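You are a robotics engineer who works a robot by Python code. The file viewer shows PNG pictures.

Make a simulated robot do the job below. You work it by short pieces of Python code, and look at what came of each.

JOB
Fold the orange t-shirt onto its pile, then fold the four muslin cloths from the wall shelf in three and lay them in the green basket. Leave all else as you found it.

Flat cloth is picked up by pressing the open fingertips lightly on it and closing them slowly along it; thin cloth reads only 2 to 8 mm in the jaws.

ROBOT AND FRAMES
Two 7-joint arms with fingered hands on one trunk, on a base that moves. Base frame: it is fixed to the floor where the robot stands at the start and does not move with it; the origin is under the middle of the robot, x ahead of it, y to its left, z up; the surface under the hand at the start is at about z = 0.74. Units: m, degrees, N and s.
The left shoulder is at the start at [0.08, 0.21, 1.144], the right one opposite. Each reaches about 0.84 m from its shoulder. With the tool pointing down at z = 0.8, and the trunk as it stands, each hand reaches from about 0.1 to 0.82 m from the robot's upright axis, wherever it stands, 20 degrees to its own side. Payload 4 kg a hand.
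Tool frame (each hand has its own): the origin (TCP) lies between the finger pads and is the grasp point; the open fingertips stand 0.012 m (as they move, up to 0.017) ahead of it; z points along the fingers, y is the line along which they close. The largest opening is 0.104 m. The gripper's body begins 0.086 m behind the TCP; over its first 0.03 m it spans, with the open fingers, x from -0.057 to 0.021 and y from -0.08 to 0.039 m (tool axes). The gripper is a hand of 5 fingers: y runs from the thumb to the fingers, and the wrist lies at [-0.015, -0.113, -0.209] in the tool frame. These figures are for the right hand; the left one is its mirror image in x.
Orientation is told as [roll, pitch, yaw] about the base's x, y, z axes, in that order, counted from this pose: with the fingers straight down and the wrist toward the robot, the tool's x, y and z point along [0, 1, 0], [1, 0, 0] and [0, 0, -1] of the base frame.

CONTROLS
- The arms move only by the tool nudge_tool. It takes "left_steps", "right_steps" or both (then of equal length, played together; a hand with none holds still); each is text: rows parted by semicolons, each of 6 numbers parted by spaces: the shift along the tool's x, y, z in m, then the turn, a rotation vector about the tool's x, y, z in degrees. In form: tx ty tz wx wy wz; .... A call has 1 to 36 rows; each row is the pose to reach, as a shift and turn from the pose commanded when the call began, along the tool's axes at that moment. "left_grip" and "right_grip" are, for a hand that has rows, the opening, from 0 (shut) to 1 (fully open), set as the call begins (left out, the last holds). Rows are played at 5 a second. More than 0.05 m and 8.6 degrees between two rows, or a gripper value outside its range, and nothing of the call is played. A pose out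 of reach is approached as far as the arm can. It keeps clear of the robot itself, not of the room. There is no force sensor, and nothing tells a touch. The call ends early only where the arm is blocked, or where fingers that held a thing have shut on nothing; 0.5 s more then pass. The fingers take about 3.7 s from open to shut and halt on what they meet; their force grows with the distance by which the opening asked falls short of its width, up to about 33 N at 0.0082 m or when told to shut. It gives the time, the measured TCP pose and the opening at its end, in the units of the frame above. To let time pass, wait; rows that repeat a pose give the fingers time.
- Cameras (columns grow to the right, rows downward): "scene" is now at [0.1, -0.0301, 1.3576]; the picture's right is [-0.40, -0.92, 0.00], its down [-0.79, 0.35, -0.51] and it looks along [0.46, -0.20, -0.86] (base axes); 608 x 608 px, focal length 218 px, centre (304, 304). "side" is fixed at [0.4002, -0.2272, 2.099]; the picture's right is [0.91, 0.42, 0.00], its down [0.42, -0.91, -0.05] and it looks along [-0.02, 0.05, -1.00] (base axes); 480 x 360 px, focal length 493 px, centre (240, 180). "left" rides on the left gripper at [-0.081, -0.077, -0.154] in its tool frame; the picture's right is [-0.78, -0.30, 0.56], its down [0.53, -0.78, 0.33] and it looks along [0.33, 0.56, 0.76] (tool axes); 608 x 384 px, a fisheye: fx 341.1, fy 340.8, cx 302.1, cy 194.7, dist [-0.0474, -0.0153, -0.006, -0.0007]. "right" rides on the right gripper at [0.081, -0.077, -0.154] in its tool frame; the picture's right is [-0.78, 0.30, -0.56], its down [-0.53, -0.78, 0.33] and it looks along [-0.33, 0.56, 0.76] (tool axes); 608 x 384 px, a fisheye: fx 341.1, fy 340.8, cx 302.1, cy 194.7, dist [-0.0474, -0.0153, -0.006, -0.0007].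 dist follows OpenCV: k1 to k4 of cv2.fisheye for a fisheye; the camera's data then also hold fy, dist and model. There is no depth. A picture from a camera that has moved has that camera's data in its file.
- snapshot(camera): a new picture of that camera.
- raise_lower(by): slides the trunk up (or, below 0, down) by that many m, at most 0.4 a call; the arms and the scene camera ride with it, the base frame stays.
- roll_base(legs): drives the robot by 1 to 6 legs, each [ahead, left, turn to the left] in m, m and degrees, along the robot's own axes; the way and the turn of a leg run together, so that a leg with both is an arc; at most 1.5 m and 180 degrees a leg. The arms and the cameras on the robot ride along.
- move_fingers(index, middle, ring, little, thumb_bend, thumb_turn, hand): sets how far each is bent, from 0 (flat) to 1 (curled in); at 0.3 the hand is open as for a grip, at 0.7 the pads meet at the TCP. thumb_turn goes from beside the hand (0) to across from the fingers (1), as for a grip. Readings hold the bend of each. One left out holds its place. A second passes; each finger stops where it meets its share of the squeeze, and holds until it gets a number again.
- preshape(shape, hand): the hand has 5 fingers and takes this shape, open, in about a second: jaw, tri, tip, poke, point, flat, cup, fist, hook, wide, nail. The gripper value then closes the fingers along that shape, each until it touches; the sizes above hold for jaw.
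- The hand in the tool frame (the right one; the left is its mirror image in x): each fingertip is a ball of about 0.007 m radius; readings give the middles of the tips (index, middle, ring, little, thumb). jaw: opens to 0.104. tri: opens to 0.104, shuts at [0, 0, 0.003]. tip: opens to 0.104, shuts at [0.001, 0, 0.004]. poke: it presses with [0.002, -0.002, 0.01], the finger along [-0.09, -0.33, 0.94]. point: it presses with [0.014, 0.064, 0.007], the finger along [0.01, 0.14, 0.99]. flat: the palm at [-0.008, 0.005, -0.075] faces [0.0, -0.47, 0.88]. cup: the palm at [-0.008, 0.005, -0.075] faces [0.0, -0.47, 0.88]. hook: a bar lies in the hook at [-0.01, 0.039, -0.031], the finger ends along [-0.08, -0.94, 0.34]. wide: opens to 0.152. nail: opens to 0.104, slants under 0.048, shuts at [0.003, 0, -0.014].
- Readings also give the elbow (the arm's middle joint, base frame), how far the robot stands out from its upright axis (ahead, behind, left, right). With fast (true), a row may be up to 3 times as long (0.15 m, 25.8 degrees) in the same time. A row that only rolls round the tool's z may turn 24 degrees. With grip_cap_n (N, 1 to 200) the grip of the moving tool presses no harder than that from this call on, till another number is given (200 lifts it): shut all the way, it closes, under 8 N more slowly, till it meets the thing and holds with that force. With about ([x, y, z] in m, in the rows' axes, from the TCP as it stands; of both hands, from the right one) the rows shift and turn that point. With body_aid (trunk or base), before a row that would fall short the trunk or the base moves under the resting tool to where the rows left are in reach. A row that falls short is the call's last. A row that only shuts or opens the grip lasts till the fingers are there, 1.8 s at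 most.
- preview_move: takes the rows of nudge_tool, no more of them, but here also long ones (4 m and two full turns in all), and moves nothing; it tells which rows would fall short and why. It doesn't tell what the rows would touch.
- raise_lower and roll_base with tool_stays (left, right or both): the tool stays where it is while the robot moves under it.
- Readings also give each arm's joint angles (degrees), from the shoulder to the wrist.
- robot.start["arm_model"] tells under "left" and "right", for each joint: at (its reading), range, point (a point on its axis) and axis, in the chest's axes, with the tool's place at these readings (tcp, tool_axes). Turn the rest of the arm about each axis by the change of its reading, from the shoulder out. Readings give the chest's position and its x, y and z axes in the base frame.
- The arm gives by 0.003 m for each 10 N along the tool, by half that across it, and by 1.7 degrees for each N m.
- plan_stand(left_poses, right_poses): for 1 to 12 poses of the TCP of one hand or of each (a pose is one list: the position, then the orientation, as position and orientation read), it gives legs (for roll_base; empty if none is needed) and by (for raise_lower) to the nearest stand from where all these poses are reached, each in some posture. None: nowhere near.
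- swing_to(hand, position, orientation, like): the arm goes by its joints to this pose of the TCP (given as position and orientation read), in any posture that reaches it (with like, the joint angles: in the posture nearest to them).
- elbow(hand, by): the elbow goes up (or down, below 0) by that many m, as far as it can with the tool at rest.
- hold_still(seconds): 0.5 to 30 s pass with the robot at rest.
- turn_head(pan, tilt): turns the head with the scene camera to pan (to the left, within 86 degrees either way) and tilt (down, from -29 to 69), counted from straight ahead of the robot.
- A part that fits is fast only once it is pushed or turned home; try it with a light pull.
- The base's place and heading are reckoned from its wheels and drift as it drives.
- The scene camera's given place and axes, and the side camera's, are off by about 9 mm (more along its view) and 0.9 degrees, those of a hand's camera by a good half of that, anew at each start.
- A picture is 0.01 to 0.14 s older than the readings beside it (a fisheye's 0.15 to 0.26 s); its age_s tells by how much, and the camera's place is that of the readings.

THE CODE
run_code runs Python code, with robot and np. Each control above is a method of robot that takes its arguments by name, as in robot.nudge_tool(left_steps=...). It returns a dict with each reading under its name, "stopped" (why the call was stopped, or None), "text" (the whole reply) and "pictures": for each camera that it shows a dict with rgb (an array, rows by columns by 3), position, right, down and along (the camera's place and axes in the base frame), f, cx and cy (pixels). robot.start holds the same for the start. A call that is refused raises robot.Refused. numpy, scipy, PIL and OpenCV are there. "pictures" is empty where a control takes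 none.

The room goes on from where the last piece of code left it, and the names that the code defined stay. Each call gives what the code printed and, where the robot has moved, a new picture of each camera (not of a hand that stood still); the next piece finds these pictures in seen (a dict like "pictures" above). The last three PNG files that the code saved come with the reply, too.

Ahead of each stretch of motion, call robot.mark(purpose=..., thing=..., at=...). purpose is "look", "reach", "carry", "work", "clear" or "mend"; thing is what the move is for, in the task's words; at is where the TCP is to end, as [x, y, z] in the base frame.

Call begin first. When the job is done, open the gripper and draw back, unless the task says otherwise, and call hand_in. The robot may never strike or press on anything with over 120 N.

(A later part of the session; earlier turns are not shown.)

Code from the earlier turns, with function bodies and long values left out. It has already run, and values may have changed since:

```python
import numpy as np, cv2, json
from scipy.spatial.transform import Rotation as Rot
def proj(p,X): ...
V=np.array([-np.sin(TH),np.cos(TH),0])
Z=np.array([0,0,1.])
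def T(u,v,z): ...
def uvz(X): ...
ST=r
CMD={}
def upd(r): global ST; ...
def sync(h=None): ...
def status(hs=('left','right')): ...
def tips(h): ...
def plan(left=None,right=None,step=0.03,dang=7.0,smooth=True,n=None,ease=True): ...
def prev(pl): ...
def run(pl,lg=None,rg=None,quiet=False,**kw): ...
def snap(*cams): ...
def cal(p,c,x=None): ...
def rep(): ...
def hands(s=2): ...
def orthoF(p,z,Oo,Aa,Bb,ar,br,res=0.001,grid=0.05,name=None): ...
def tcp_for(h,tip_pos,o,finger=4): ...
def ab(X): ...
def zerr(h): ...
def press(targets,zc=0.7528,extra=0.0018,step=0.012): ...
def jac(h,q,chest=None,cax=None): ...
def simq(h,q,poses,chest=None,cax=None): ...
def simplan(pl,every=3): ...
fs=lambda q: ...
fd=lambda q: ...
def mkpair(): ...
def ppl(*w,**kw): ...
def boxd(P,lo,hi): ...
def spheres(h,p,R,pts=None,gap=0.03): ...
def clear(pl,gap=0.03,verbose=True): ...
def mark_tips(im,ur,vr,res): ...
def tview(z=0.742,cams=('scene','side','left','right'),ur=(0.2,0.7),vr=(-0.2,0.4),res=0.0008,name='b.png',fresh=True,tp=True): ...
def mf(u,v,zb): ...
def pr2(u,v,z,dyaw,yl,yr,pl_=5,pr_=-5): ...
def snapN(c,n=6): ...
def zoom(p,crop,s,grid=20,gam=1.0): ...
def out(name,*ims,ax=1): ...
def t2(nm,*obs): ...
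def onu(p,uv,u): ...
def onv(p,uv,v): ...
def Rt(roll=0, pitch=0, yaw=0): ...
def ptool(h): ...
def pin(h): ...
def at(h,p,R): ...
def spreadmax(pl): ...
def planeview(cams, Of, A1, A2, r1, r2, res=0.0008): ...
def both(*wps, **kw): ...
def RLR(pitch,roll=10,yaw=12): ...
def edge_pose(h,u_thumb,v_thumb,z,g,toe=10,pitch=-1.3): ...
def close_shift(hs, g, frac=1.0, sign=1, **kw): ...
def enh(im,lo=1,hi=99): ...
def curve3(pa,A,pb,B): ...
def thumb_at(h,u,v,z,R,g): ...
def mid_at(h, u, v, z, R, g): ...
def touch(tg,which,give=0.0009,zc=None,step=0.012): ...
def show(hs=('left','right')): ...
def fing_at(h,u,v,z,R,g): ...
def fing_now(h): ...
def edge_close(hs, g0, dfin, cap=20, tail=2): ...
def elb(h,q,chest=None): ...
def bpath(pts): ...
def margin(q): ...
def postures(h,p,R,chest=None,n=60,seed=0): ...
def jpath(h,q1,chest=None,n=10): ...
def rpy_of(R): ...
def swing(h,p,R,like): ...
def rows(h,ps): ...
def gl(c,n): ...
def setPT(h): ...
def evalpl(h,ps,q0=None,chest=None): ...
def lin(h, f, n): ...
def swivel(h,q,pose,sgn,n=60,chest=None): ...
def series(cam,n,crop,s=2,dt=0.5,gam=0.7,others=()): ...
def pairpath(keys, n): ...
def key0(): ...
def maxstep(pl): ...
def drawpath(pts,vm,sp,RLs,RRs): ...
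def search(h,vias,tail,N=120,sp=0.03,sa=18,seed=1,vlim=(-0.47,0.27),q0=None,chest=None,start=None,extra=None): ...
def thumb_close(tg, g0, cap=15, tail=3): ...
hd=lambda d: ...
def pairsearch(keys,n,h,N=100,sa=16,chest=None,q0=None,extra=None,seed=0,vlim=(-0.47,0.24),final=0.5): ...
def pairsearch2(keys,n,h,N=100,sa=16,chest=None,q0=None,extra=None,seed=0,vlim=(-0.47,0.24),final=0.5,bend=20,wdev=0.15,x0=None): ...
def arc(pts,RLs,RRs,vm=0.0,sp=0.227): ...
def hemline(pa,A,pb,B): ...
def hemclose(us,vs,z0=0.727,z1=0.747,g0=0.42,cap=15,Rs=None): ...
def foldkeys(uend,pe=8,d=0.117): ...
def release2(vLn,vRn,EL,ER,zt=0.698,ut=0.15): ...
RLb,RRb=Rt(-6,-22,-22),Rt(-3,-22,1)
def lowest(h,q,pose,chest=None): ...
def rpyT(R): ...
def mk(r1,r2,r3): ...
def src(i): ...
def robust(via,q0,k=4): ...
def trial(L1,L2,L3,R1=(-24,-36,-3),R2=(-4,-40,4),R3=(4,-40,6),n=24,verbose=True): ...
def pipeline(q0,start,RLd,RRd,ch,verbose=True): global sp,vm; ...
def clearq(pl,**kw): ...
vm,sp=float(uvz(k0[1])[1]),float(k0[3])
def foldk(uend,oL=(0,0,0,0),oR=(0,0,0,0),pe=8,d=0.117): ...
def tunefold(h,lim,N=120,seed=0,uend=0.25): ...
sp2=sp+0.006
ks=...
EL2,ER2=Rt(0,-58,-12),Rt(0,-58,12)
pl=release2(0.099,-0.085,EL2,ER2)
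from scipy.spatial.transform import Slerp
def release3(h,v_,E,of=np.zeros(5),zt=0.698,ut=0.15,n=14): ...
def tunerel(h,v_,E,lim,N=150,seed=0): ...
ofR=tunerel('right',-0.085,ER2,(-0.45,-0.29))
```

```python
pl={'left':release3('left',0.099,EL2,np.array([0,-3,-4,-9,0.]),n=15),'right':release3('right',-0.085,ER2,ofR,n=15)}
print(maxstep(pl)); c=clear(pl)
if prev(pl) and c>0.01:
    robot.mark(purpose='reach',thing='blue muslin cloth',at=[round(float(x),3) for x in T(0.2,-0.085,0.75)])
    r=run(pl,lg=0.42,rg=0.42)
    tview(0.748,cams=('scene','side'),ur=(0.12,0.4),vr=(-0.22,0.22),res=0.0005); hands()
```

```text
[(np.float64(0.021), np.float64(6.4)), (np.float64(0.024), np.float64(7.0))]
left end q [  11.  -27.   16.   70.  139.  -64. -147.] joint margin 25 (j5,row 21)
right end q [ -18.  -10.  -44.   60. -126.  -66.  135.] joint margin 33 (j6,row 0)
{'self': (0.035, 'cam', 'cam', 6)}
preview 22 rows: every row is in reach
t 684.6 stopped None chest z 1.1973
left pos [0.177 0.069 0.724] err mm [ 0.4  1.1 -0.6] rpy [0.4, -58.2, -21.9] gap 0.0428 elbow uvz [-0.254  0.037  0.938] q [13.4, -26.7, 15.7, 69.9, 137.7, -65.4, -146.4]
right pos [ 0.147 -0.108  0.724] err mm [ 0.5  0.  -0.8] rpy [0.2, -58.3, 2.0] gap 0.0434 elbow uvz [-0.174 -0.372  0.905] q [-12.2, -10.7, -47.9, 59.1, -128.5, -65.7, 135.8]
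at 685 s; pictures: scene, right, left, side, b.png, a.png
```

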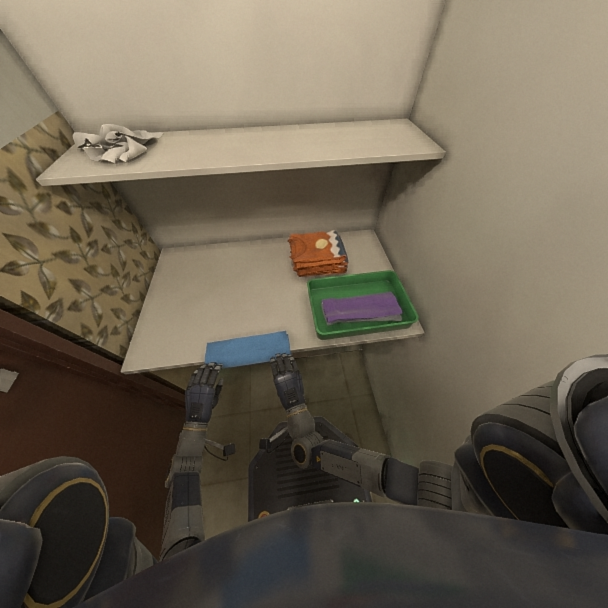

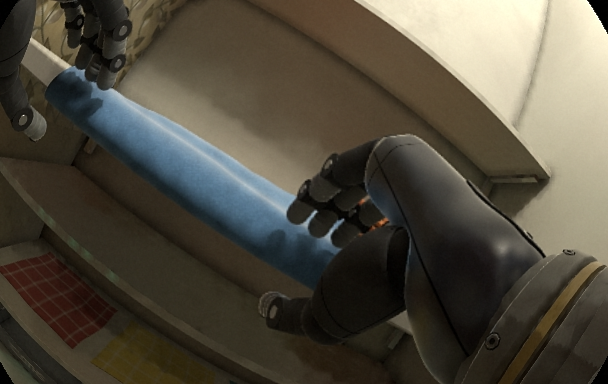

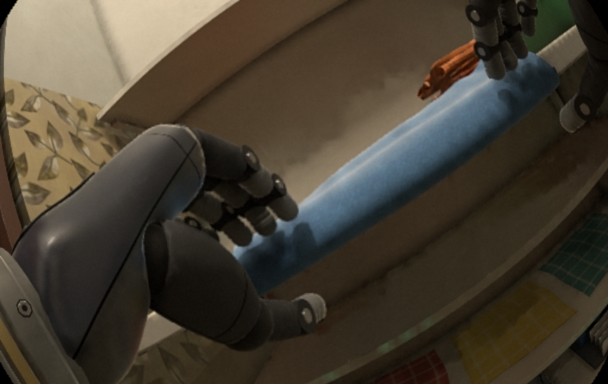

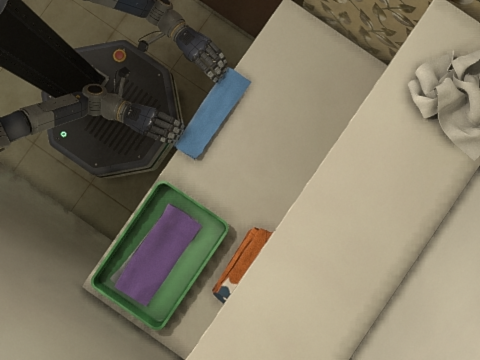

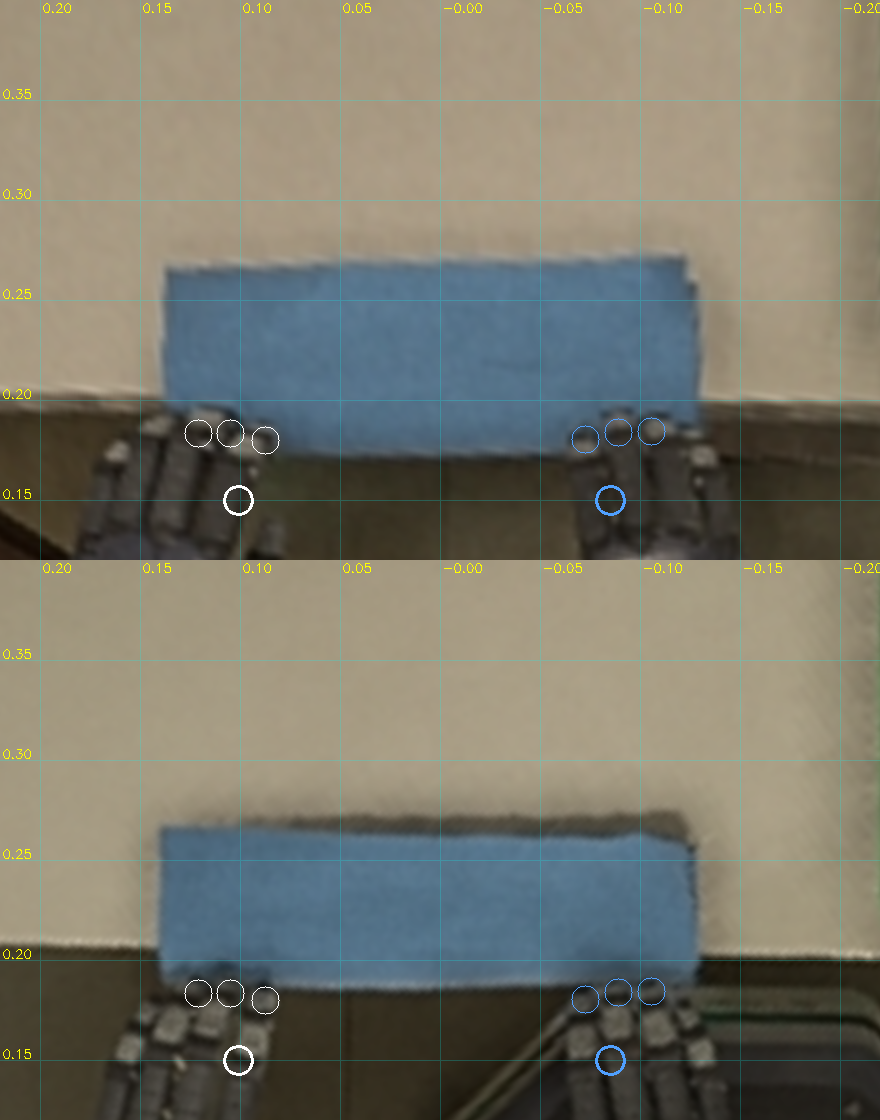

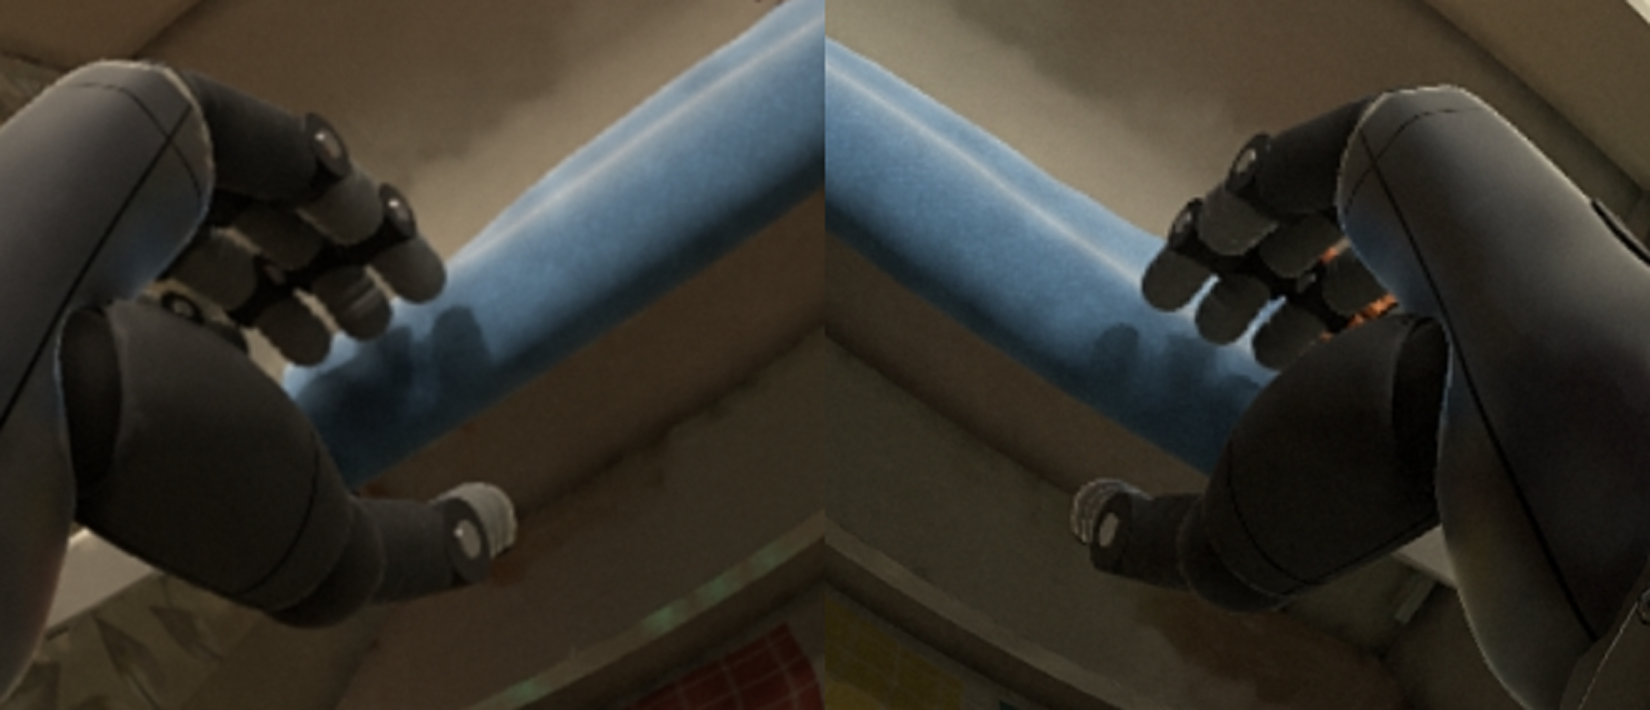

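```python
Lh,Rh_=[cal(snapN(c_,3),c_) for c_ in ('left','right')]
out('a.png',zoom(Lh,(220,200,400,340),5,grid=10,gam=0.55),zoom(Rh_,(190,200,370,340),5,grid=10,gam=0.55))
out('b.png',zoom(Lh,(500,30,600,140),8,grid=10,gam=0.55),zoom(Rh_,(20,40,120,150),8,grid=10,gam=0.55))
for u in (0.183,0.19,0.197): print(u,uvz(onu(Lh,(290,277),u)).round(4),uvz(onu(Rh_,(283,273),u)).round(4))
```

```text
0.183 [0.183 0.108 0.717] [ 0.183 -0.088  0.707]
0.19 [0.19  0.11  0.716] [ 0.19  -0.089  0.706]
0.197 [0.197 0.112 0.715] [ 0.197 -0.091  0.705]
at 685 s; pictures: a.png, b.png
```

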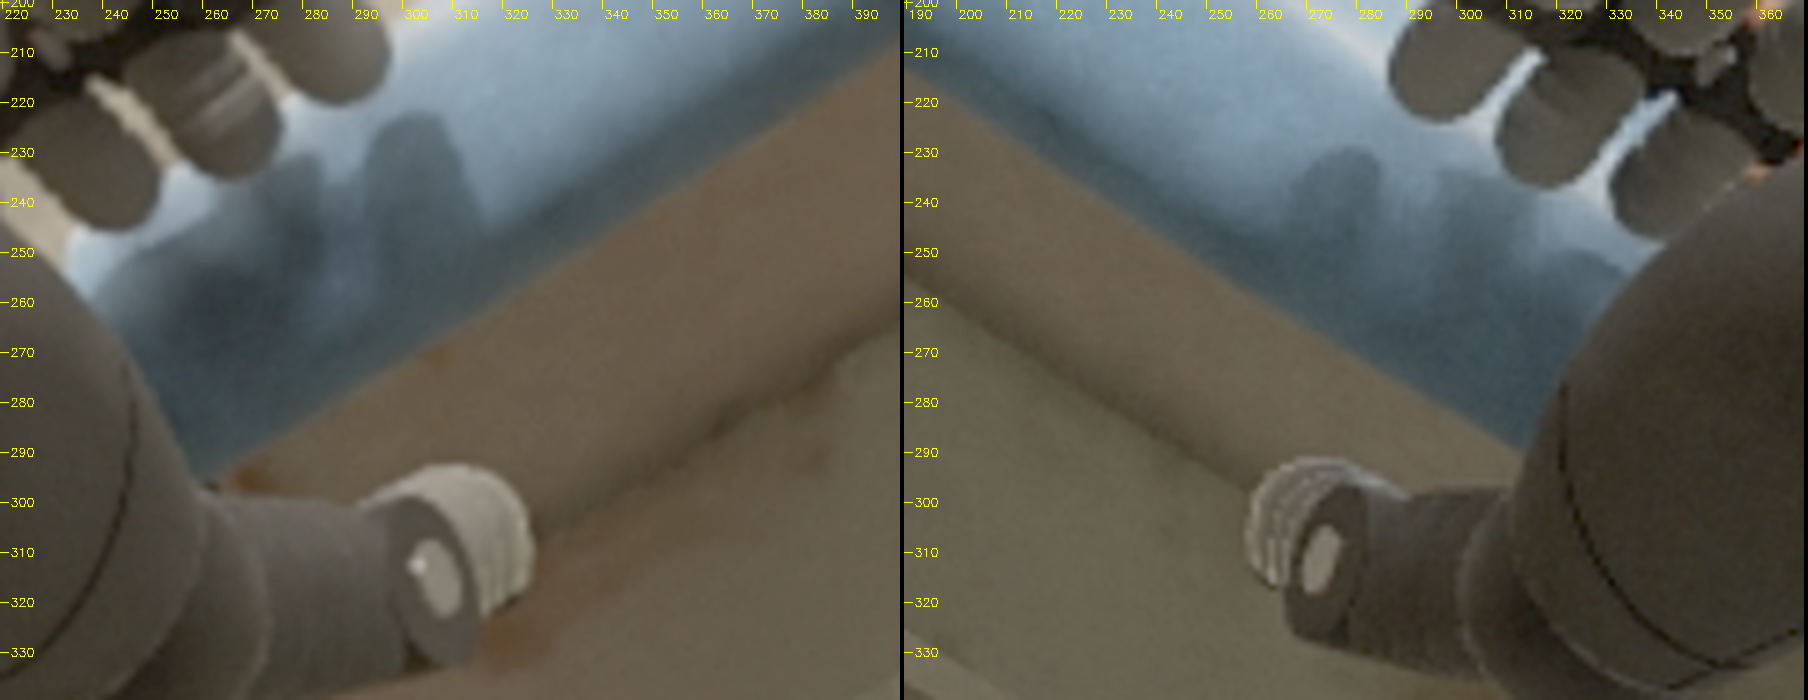

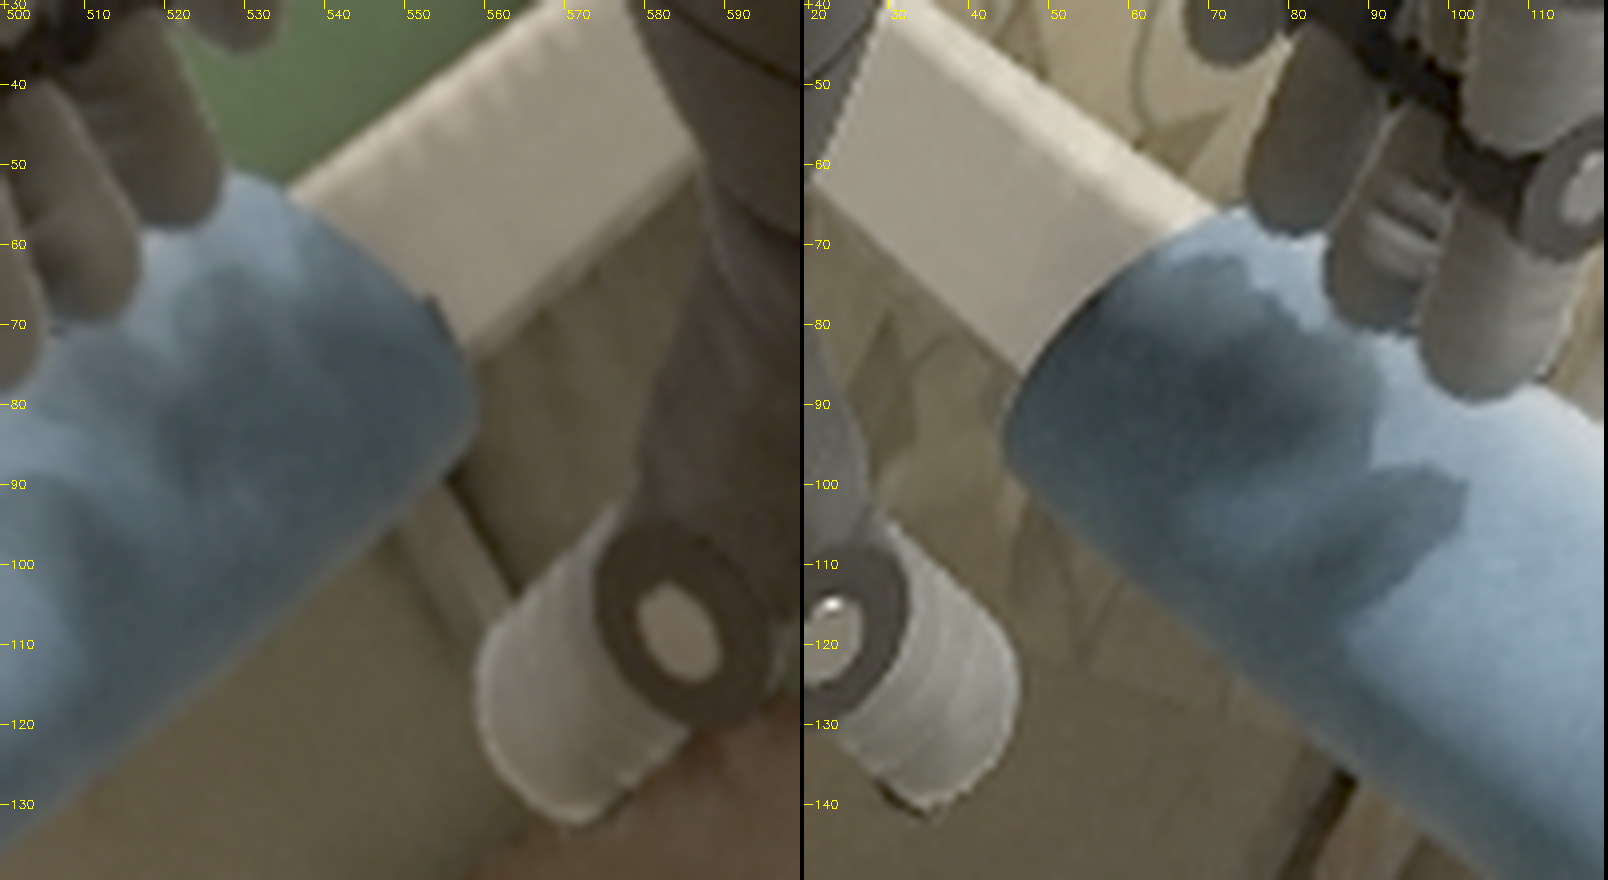

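```python
for h,P_,px in (('left',Lh,(312,307)),('right',Rh_,(272,304.5))):
    t_=np.array(tips(h))[4]; print(h,uvz(t_),proj(P_,t_),uvz(onu(P_,px,uvz(t_)[0])))
t2('left end',(Lh,(257,296)),(Rh_,(46,99)))
print(uvz(onu(Lh,(557,86),0.19)),uvz(onu(Rh_,(46,99),0.19)))
gH=0.72
EL3,ER3=Rt(0,-65,-12),Rt(0,-65,12)
vLp,vRp=0.099,-0.085
def hook(h,v_,E0,E1,uf):
    sl=Slerp([0,1],Rot.from_matrix([E0,E1])); ps=[]
    W=[(-0.055,0.696),(-0.052,0.693),(-0.046,0.691),(-0.038,0.690),(-0.028,0.689),(-0.017,0.689),(-0.006,0.689),(0.002,0.690),(0.005,0.694),(0.005,0.700),(0.004,0.705)]
    for k,(du,z) in enumerate(W,1):
        ps.append(thumb_at(h,uf+du,v_,z,sl(min(1,k/6)).as_matrix(),min(gH,0.42+0.054*k)))
    return ps
plK={'left':hook('left',vLp,EL2,EL3,0.205),'right':hook('right',vRp,ER2,ER3,0.2015)}
print(maxstep(plK)); prev(plK); clear(plK,gap=0.075)
```

```text
left [0.15  0.101 0.696] [312.435 317.107] [0.15  0.098 0.701]
right [ 0.15  -0.085  0.697] [274.329 300.904] [ 0.15  -0.085  0.694]
left end [0.199 0.14  0.712] [3. 3.]
[ 0.19  -0.129  0.714] [0.19  0.133 0.71 ]
[(np.float64(0.011), np.float64(1.2)), (np.float64(0.011), np.float64(1.2))]
preview 11 rows: every row is in reach
left end q [  14.  -18.   12.   65.  141.  -65. -148.] joint margin 22 (j7,row 6)
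right end q [ -10.   -3.  -49.   54. -130.  -67.  140.] joint margin 31 (j7,row 7)
{'table': (0.024, 'left', 'thumb', 9), 'self': (0.036, 'cam', 'cam', 4)}
at 685 s; pictures: scene, side
```

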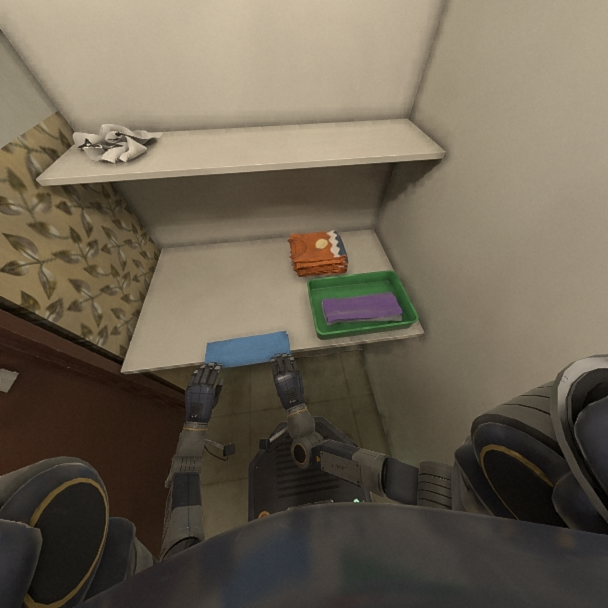

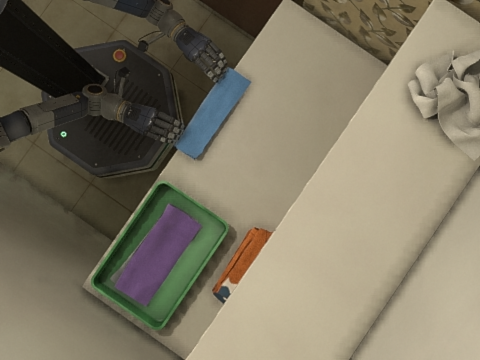

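```python
r=run(plK,lg=gH,rg=gH,quiet=True); show()
L_,R_=snap('left','right'); out('a.png',zoom(L_,(200,170,410,380),4,gam=0.6),zoom(R_,(190,170,400,380),4,gam=0.6))
out('b.png',zoom(L_,(470,0,608,170),6,gam=0.6),zoom(R_,(0,0,138,170),6,gam=0.6))
```

```text
left gap 0.0769 zerr -0.0005 [[0.2446, 0.0857, 0.7851], [0.2488, 0.1025, 0.7855], [0.2495, 0.1202, 0.7875], [0.2392, 0.1361, 0.794], [0.2081, 0.0993, 0.7038]]
right gap 0.0756 zerr -0.0013 [[0.2429, -0.071, 0.7849], [0.2461, -0.0887, 0.7846], [0.2455, -0.1042, 0.7862], [0.2369, -0.1222, 0.7938], [0.2054, -0.0851, 0.7027]]
at 687 s; pictures: scene, right, left, side, a.png, b.png
```

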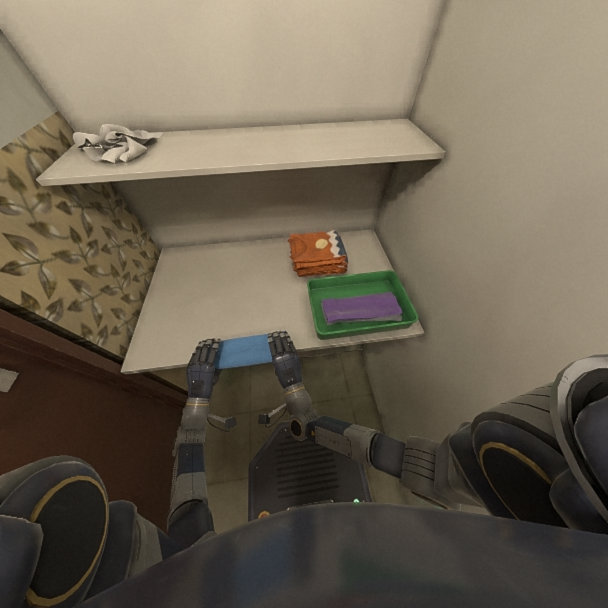

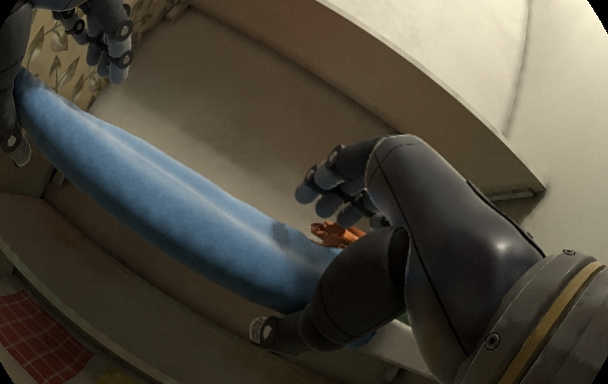

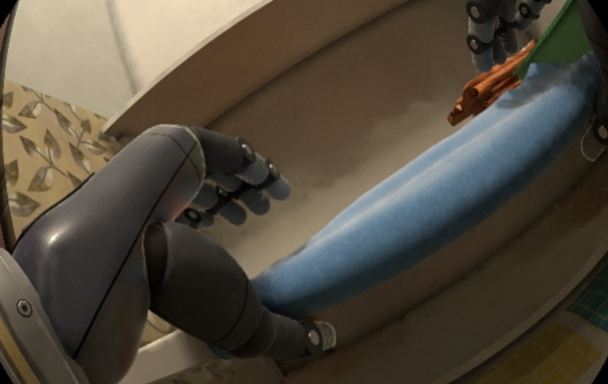

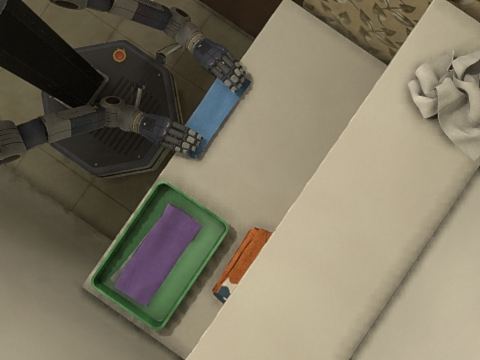

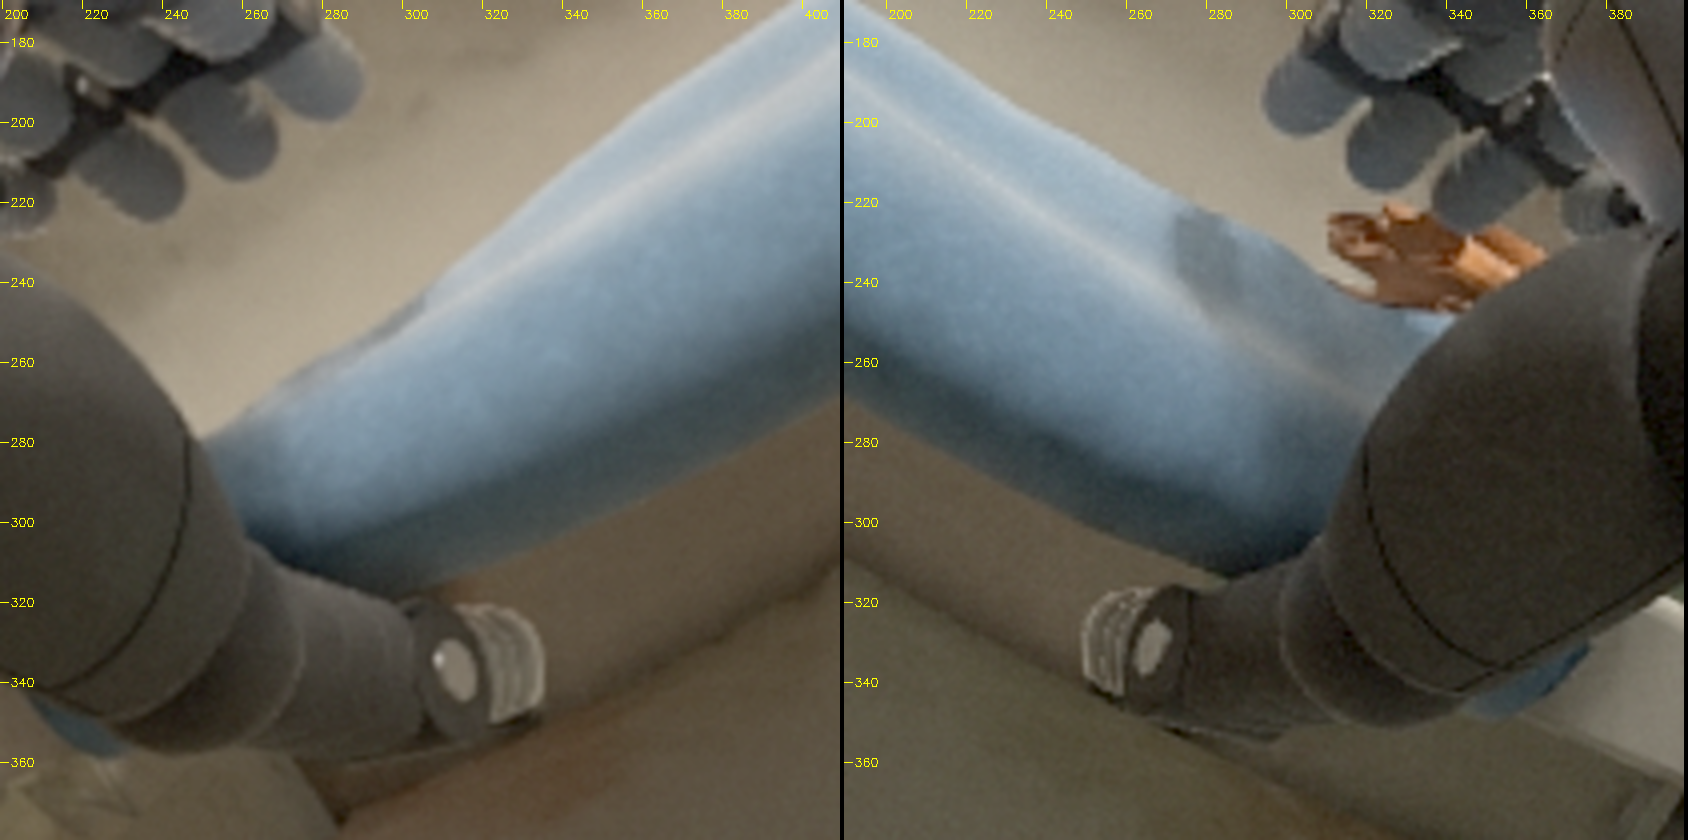

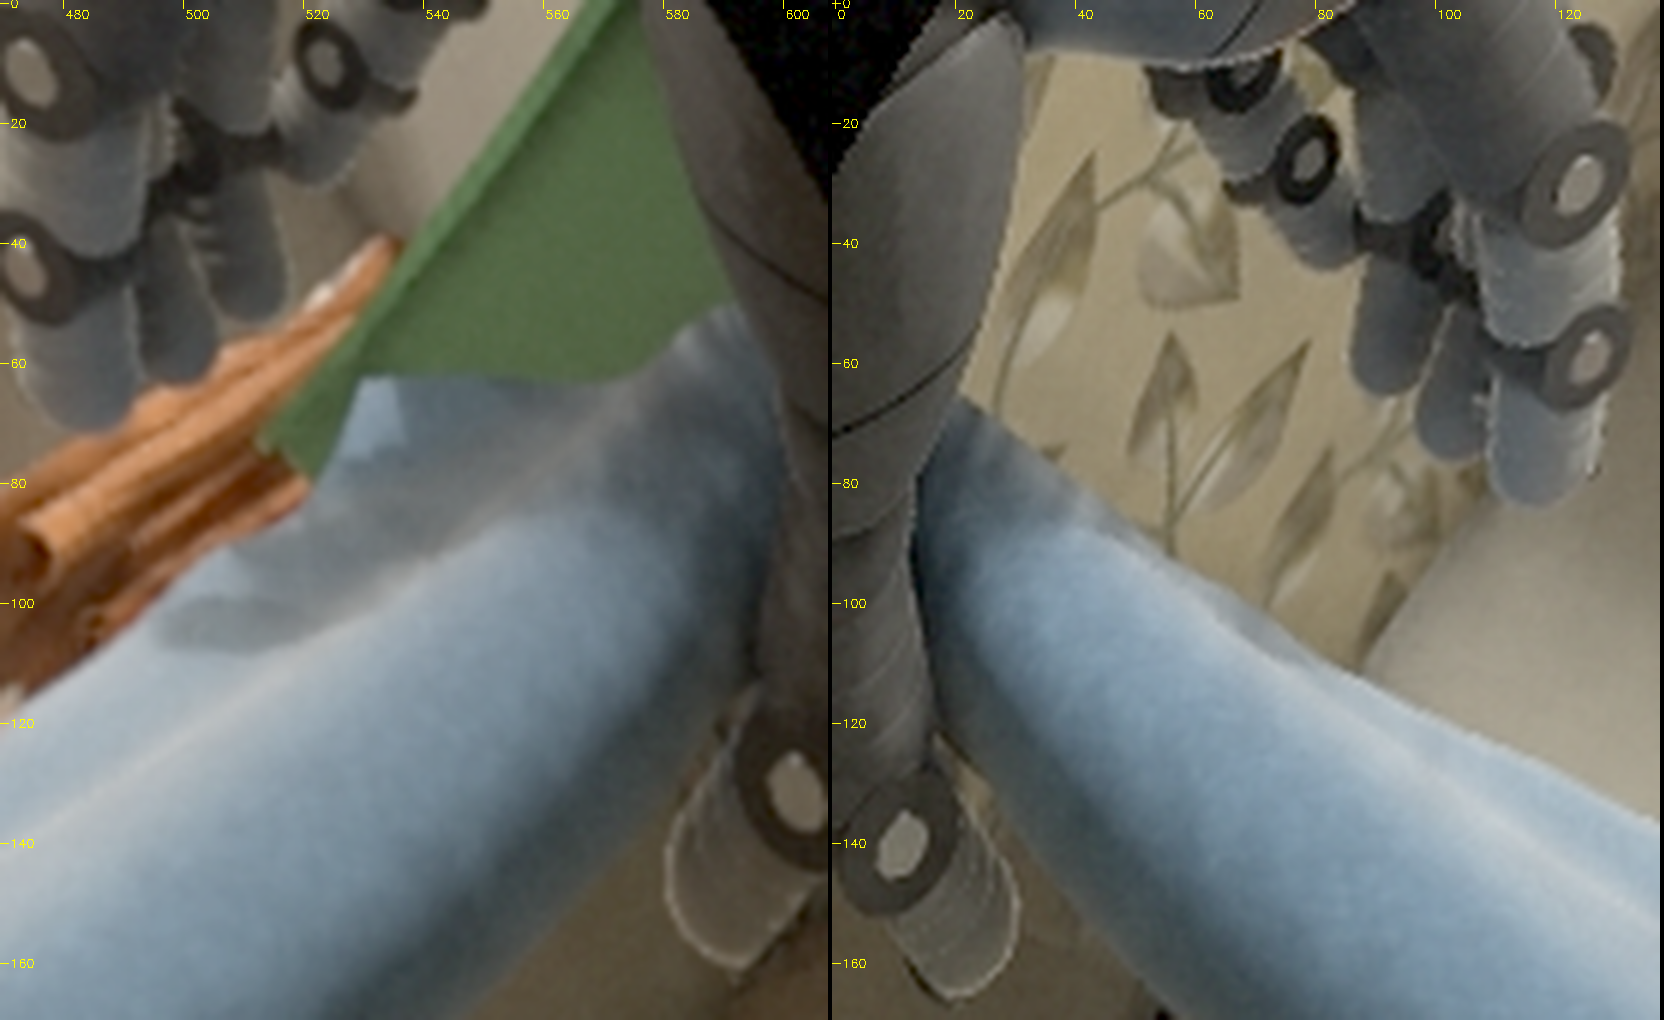

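```python
def hookclose(h,v_,E0,E1,uf,g0):
    sl=Slerp([0,1],Rot.from_matrix([E0,E1])); ps=[]
    W=[(0.001,0.7065),(-0.003,0.709),(-0.007,0.713),(-0.009,0.718),(-0.0095,0.723),(-0.0095,0.727),(-0.0095,0.731),(-0.0095,0.734),(-0.0095,0.737),(-0.0095,0.740),(-0.009,0.743),(-0.0085,0.746),(-0.008,0.748),(-0.008,0.749),(-0.008,0.749),(-0.008,0.749),(-0.008,0.749)]
    for k,(du,z) in enumerate(W,1):
        ps.append(thumb_at(h,uf+du,v_,z,sl(min(1,k/12)).as_matrix(),max(0,g0-0.054*k)))
    return ps
pl={'left':hookclose('left',vLp,EL3,EL2,0.205,gH),'right':hookclose('right',vRp,ER3,ER2,0.2015,gH)}
if prev(pl):
    r=run(pl,lg=0,rg=0,grip_cap_n=20,quiet=True); show(); hands()
    tview(0.752,cams=('scene','side'),ur=(0.12,0.32),vr=(-0.2,0.2),res=0.0004)
```

```text
preview 17 rows: every row is in reach
left gap 0.0 zerr -0.0008 [[0.202, 0.0931, 0.7561], [0.204, 0.1119, 0.7539], [0.2041, 0.1266, 0.7558], [0.198, 0.1435, 0.7636], [0.1954, 0.1013, 0.744]]
right gap 0.0 zerr -0.0011 [[0.1983, -0.0778, 0.7562], [0.2012, -0.0943, 0.7551], [0.1999, -0.1105, 0.7553], [0.1946, -0.1282, 0.7633], [0.1927, -0.0863, 0.7456]]
at 691 s; pictures: scene, right, left, side, a.png, b.png
```

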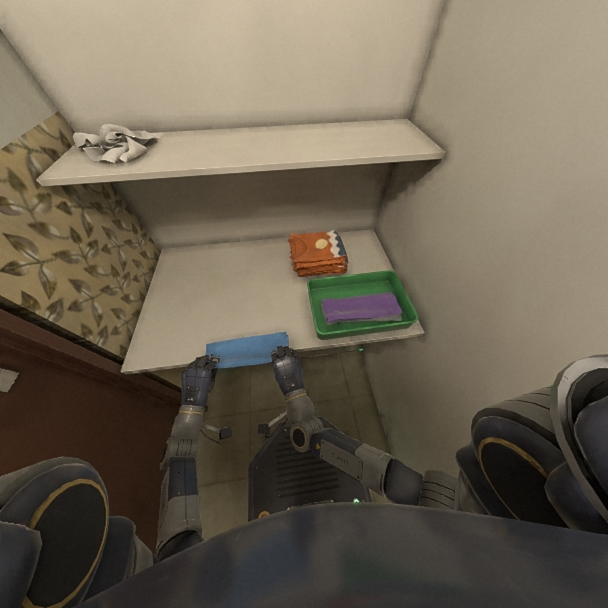

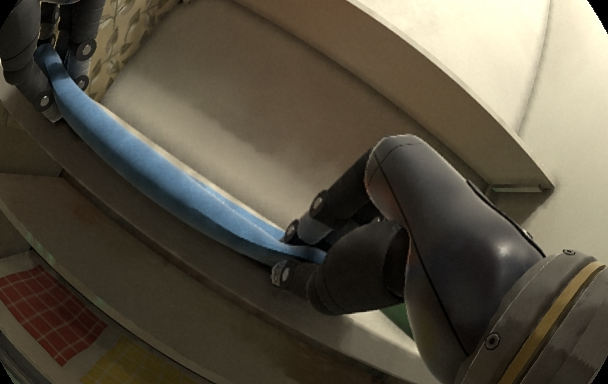

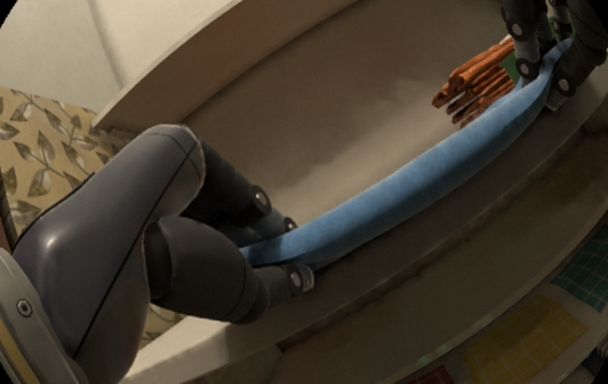

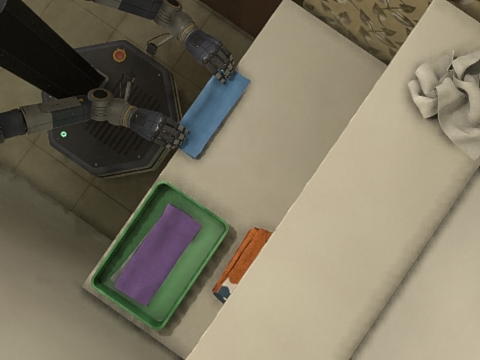

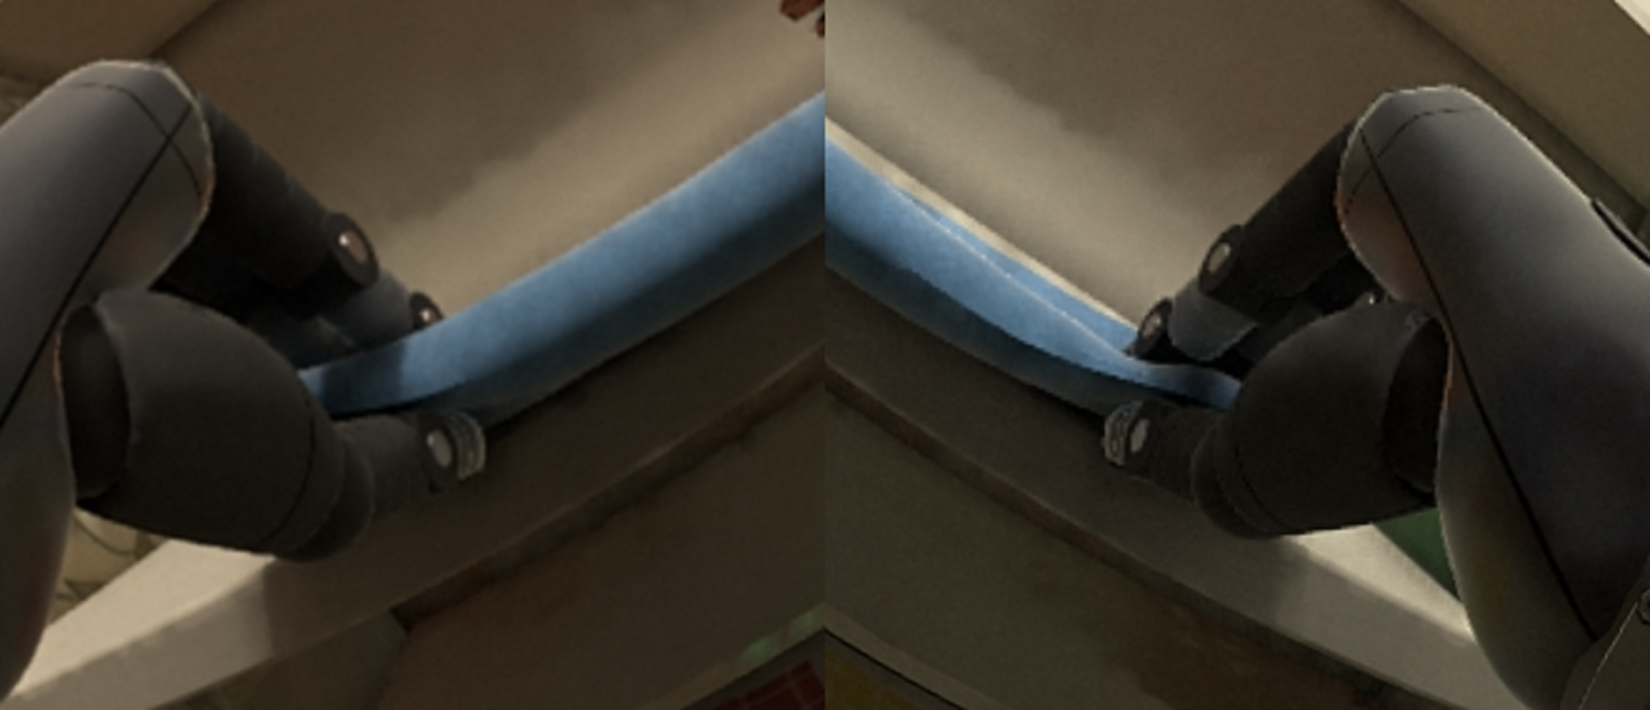

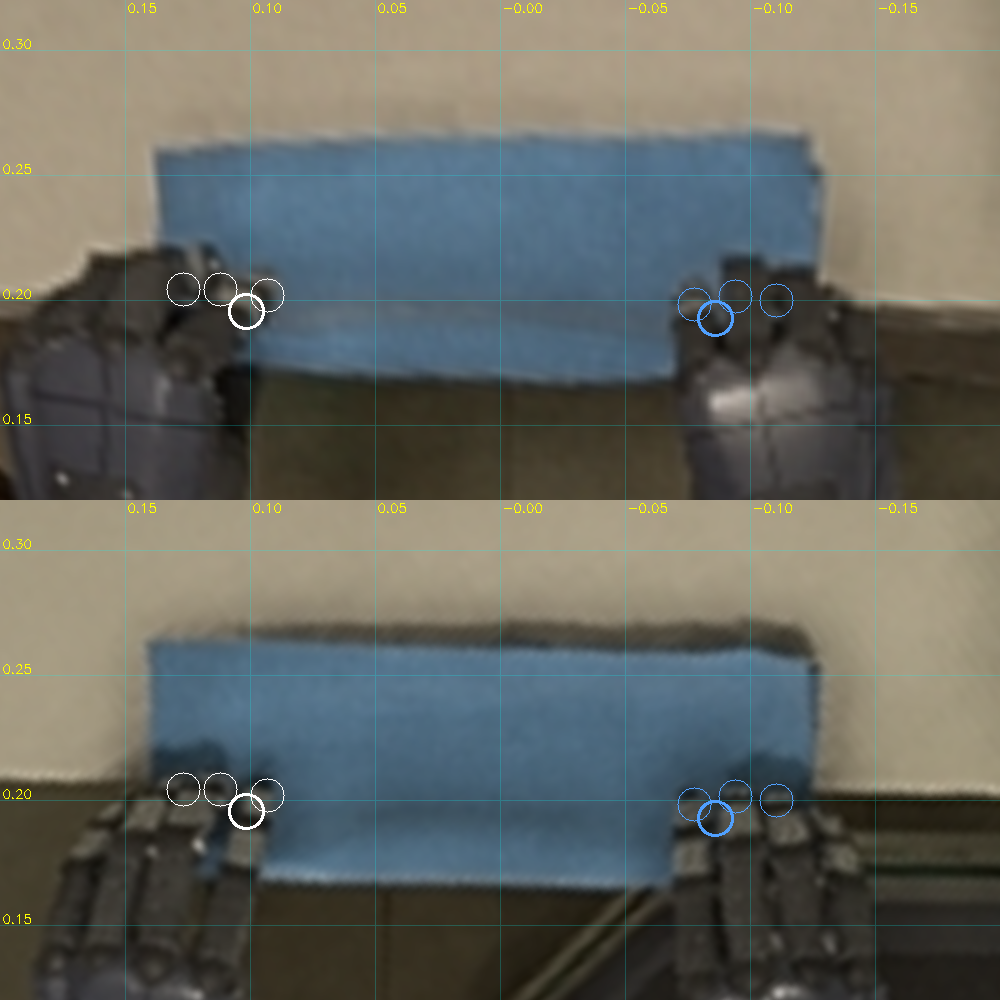

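```python
setPT('left'); setPT('right')
chU=np.array(ST['chest position'])+0.10*Z
sv=dict(CMD)
for h in CMD: CMD[h]=(CMD[h][0]+0.10*Z,CMD[h][1])
k0=key0(); spc=float(k0[3])+0.001; print(uvz(k0[1]),spc)
vB=-0.396
RRb=Rt(-6,-22,3); RLl=Rt(-6,-17,-22); RRl=Rt(-5,-17,2)
kC=[k0,(0.3,T(0.27,-0.085,0.89),V,spc,Rt(-2,-46,-15),Rt(-3,-42,9)),(0.65,T(0.35,-0.27,0.90),V,spc,Rt(-4,-32,-19),Rt(-8,-26,6)),(0.88,T(0.392,vB+0.012,0.89),V,spc,RLb,RRb),(1,T(0.40,vB,0.85),V,spc,RLb,RRb)]
pl2=drawpath([(0.396,0.832),(0.362,0.806),(0.32,0.783)],vB,spc,RLl,RRl)
try:
    pl=pairpath(kC,24)
    for h in pl:
        qs,es,m=evalpl(h,pl[h]+pl2[h],chest=chU); print(h,round(m)); print(np.c_[np.round(qs[::3]),(es[::3]*100).round()])
finally: CMD.update(sv)
```

```text
[0.198 0.008 0.85 ] 0.189089780542857
left 20
[[   7.  -21.    7.   78.  132.  -50. -139.  -26.    5.  102.]
 [   3.  -20.    3.   85.  127.  -38. -132.  -26.    6.  102.]
 [  -5.  -17.   -0.   90.  116.  -22. -119.  -25.    8.  102.]
 [ -22.   -8.    2.   90.   73.   -7.  -72.  -21.   10.  100.]
 [   5.    6.  -42.   83.  -22.  -15.   29.  -13.   11.  100.]
 [ -12.   24.  -43.   70.  -21.  -28.   46.   -4.   10.  102.]
 [ -26.   41.  -43.   51.  -11.  -31.   51.    3.    5.  106.]
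 [ -32.   46.  -42.   38.  -11.  -25.   55.    5.    2.  108.]
 [ -38.   51.  -41.   22.   -7.  -20.   55.    6.   -0.  110.]]
right -63
[[  -5.  -20.  -35.   75. -136.  -53.  134.  -19.  -37.  102.]
 [  -2.  -24.  -29.   86. -132.  -40.  127.  -21.  -36.  103.]
 [   9.  -26.  -26.   96. -123.  -22.  114.  -22.  -34.  104.]
 [  58.  -36.  -38.  103. -117.   14.   87.  -21.  -19.  106.]
 [  88.  -32.  -49.  104. -145.   34.  105.  -13.  -16.  105.]
 [ 111.  -19.  -69.   99. -154.   43.  121.   -7.  -22.  102.]
 [ 157.  -17. -107.   89. -152.   50.  120.   -2.  -27.  101.]
 [ 166.  -22. -109.   82. -151.   51.  111.    1.  -27.  102.]
 [ 170.  -24. -110.   74. -155.   49.  110.    3.  -27.  102.]]
at 691 s; pictures: none, as the robot has not moved
```

```python
sv=dict(CMD)
for h in CMD: CMD[h]=(CMD[h][0]+0.10*Z,CMD[h][1])
try:
    best=[]
    for seed,x0 in ((0,None),(1,[[-10,0,-8],[0,0,0],[0,0,0],[0,0,0]])):
        kk=pairsearch2(kC,24,'right',N=130,sa=10,chest=chU,extra=[(pl2['right'],chU)],seed=seed,vlim=(-0.45,-0.28),final=0.15,bend=22,wdev=0.15,x0=x0)
        print([rpyT(k[5]).tolist() for k in kk]); best.append(kk)
    kL=pairsearch2(kC,24,'left',N=110,sa=10,chest=chU,extra=[(pl2['left'],chU)],seed=0,vlim=(-0.02,0.24),final=0.15,bend=22,wdev=0.15)
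    print([rpyT(k[4]).tolist() for k in kL])
finally: CMD.update(sv)
```

```text
right 19.2 margin 30 minbend 23 [[3.0, 1.0, -12.0], [-0.0, 6.0, -5.0], [5.0, 8.0, -2.0], [-4.0, 2.0, -1.0]] [ 37.  11.  -1.  78.  30. -37. -48.] [ 43.   1.   2.  77.  45. -38. -65.] ev -0.365 -0.28
[[0.0, -58.0, 12.0], [1.4, -40.5, -5.5], [-9.2, -19.7, 1.0], [-2.5, -13.6, 0.0], [-10.2, -19.9, 3.8]]
right 19.4 margin 30 minbend 24 [[9.0, 4.0, -13.0], [0.0, 3.0, -0.0], [1.0, -3.0, -3.0], [-1.0, 0.0, -0.0]] [ 25.  11.  16.  77.  37. -39. -56.] [ 28.   1.  18.  77.  45. -38. -66.] ev -0.365 -0.285
[[0.0, -58.0, 12.0], [6.9, -36.6, -10.4], [-7.9, -22.8, 6.0], [-4.2, -25.0, -1.0], [-6.9, -21.9, 3.0]]
left 9.6 margin 20 minbend 22 [[-8.0, -6.0, -11.0], [23.0, 11.0, -6.0], [18.0, -1.0, -9.0], [-0.0, 6.0, 5.0]] [-45.  48.  -8.  27. -24. -23.  48.] [-49.  35.  -9.  35. -35. -21.  55.] ev -0.028 0.093
[[0.0, -58.0, -12.0], [-8.1, -54.8, -21.2], [9.7, -9.8, -29.8], [9.8, -11.4, -35.6], [-9.2, -17.1, -15.6]]
at 691 s; pictures: none, as the robot has not moved
```

```python
robot.mark(purpose='carry',thing='blue muslin cloth',at=[round(float(x),3) for x in T(0.32,vB-0.09,0.785)])
r=robot.raise_lower(by=0.09); upd(r); sync(); status()
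setPT('left'); setPT('right'); k0=key0()
def carry(Ls,Rs,zb=0.85):
    pts=[(0.3,T(0.27,-0.085,0.885)),(0.65,T(0.35,-0.27,0.90)),(0.88,T(0.392,vB+0.012,0.89)),(1,T(0.398,vB,zb))]
    return [k0]+[(t,p,V,spc,Rt(*a_),Rt(*b_)) for (t,p),a_,b_ in zip(pts,Ls,Rs)]
Rs=[(4,-38,-7),(-8,-22,4),(-5,-22,1),(-6,-22,3)]
for Ls in ([(-2,-46,-15),(-4,-32,-19),(-6,-22,-22),(-6,-22,-22)],[(-7,-52,-21),(6,-14,-28),(3,-15,-28),(-6,-20,-22)],[(-8,-45,-22),(-5,-18,-28),(-5,-20,-25),(-6,-22,-22)],[(-12,-45,-25),(-10,-22,-28),(-7,-22,-24),(-6,-22,-22)],[(-6,-32,-22),(-6,-20,-24),(-6,-22,-22),(-6,-22,-22)]):
    pl=pairpath(carry(Ls,Rs),24); o=[]
    for h in pl:
        qs,es,m=evalpl(h,pl[h]+pl2[h]); o.append((round(m),int(np.abs(np.array(qs)[:,5]).min()),float(es[:,1].min().round(3)),float(es[:,1].max().round(3))))
    print(Ls[:2],o,clearq(pl),maxstep(pl))
hands()
```

```text
t 692.5 stopped None chest z 1.2873
left pos [0.212 0.064 0.846] err mm [0. 0. 0.] rpy [0.3, -58.4, -21.9] gap 0.0 elbow uvz [-0.252  0.041  1.026] q [12.1, -25.9, 14.2, 77.6, 136.5, -57.5, -141.6]
right pos [ 0.178 -0.116  0.846] err mm [0. 0. 0.] rpy [0.2, -58.1, 2.1] gap 0.0 elbow uvz [-0.189 -0.366  0.998] q [-6.8, -13.1, -44.1, 68.0, -134.0, -55.0, 134.3]
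[(-2, -46, -15), (-4, -32, -19)] [(-91, 4, 0.031, 0.181), (32, 29, -0.393, -0.31)] (0.046, "{'Rwall': (0.046, 'right', 'wrist', 23), 'self': (0.023, 'cam', 'cam', 6)}") [(np.float64(0.031), np.float64(2.8)), (np.float64(0.031), np.float64(3.7))]
[(-7, -52, -21), (6, -14, -28)] [(29, 22, -0.017, 0.101), (32, 29, -0.393, -0.31)] (0.046, "{'Rwall': (0.046, 'right', 'wrist', 23), 'self': (0.003, 'cam', 'cam', 15)}") [(np.float64(0.032), np.float64(6.8)), (np.float64(0.031), np.float64(3.7))]
[(-8, -45, -22), (-5, -18, -28)] [(29, 23, -0.041, 0.102), (32, 29, -0.393, -0.31)] (0.046, "{'Rwall': (0.046, 'right', 'wrist', 23), 'self': (0.032, 'cam', 'cam', 23)}") [(np.float64(0.031), np.float64(4.7)), (np.float64(0.031), np.float64(3.7))]
[(-12, -45, -25), (-10, -22, -28)] [(30, 22, -0.052, 0.093), (32, 29, -0.393, -0.31)] (0.046, "{'Rwall': (0.046, 'right', 'wrist', 23), 'self': (0.032, 'cam', 'cam', 23)}") [(np.float64(0.031), np.float64(3.9)), (np.float64(0.031), np.float64(3.7))]
[(-6, -32, -22), (-6, -20, -24)] [(30, 22, -0.05, 0.129), (32, 29, -0.393, -0.31)] (0.046, "{'Rwall': (0.046, 'right', 'wrist', 23), 'self': (0.031, 'cam', 'cam', 20)}") [(np.float64(0.031), np.float64(4.4)), (np.float64(0.031), np.float64(3.7))]
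at 693 s; pictures: scene, right, left, side, a.png
```

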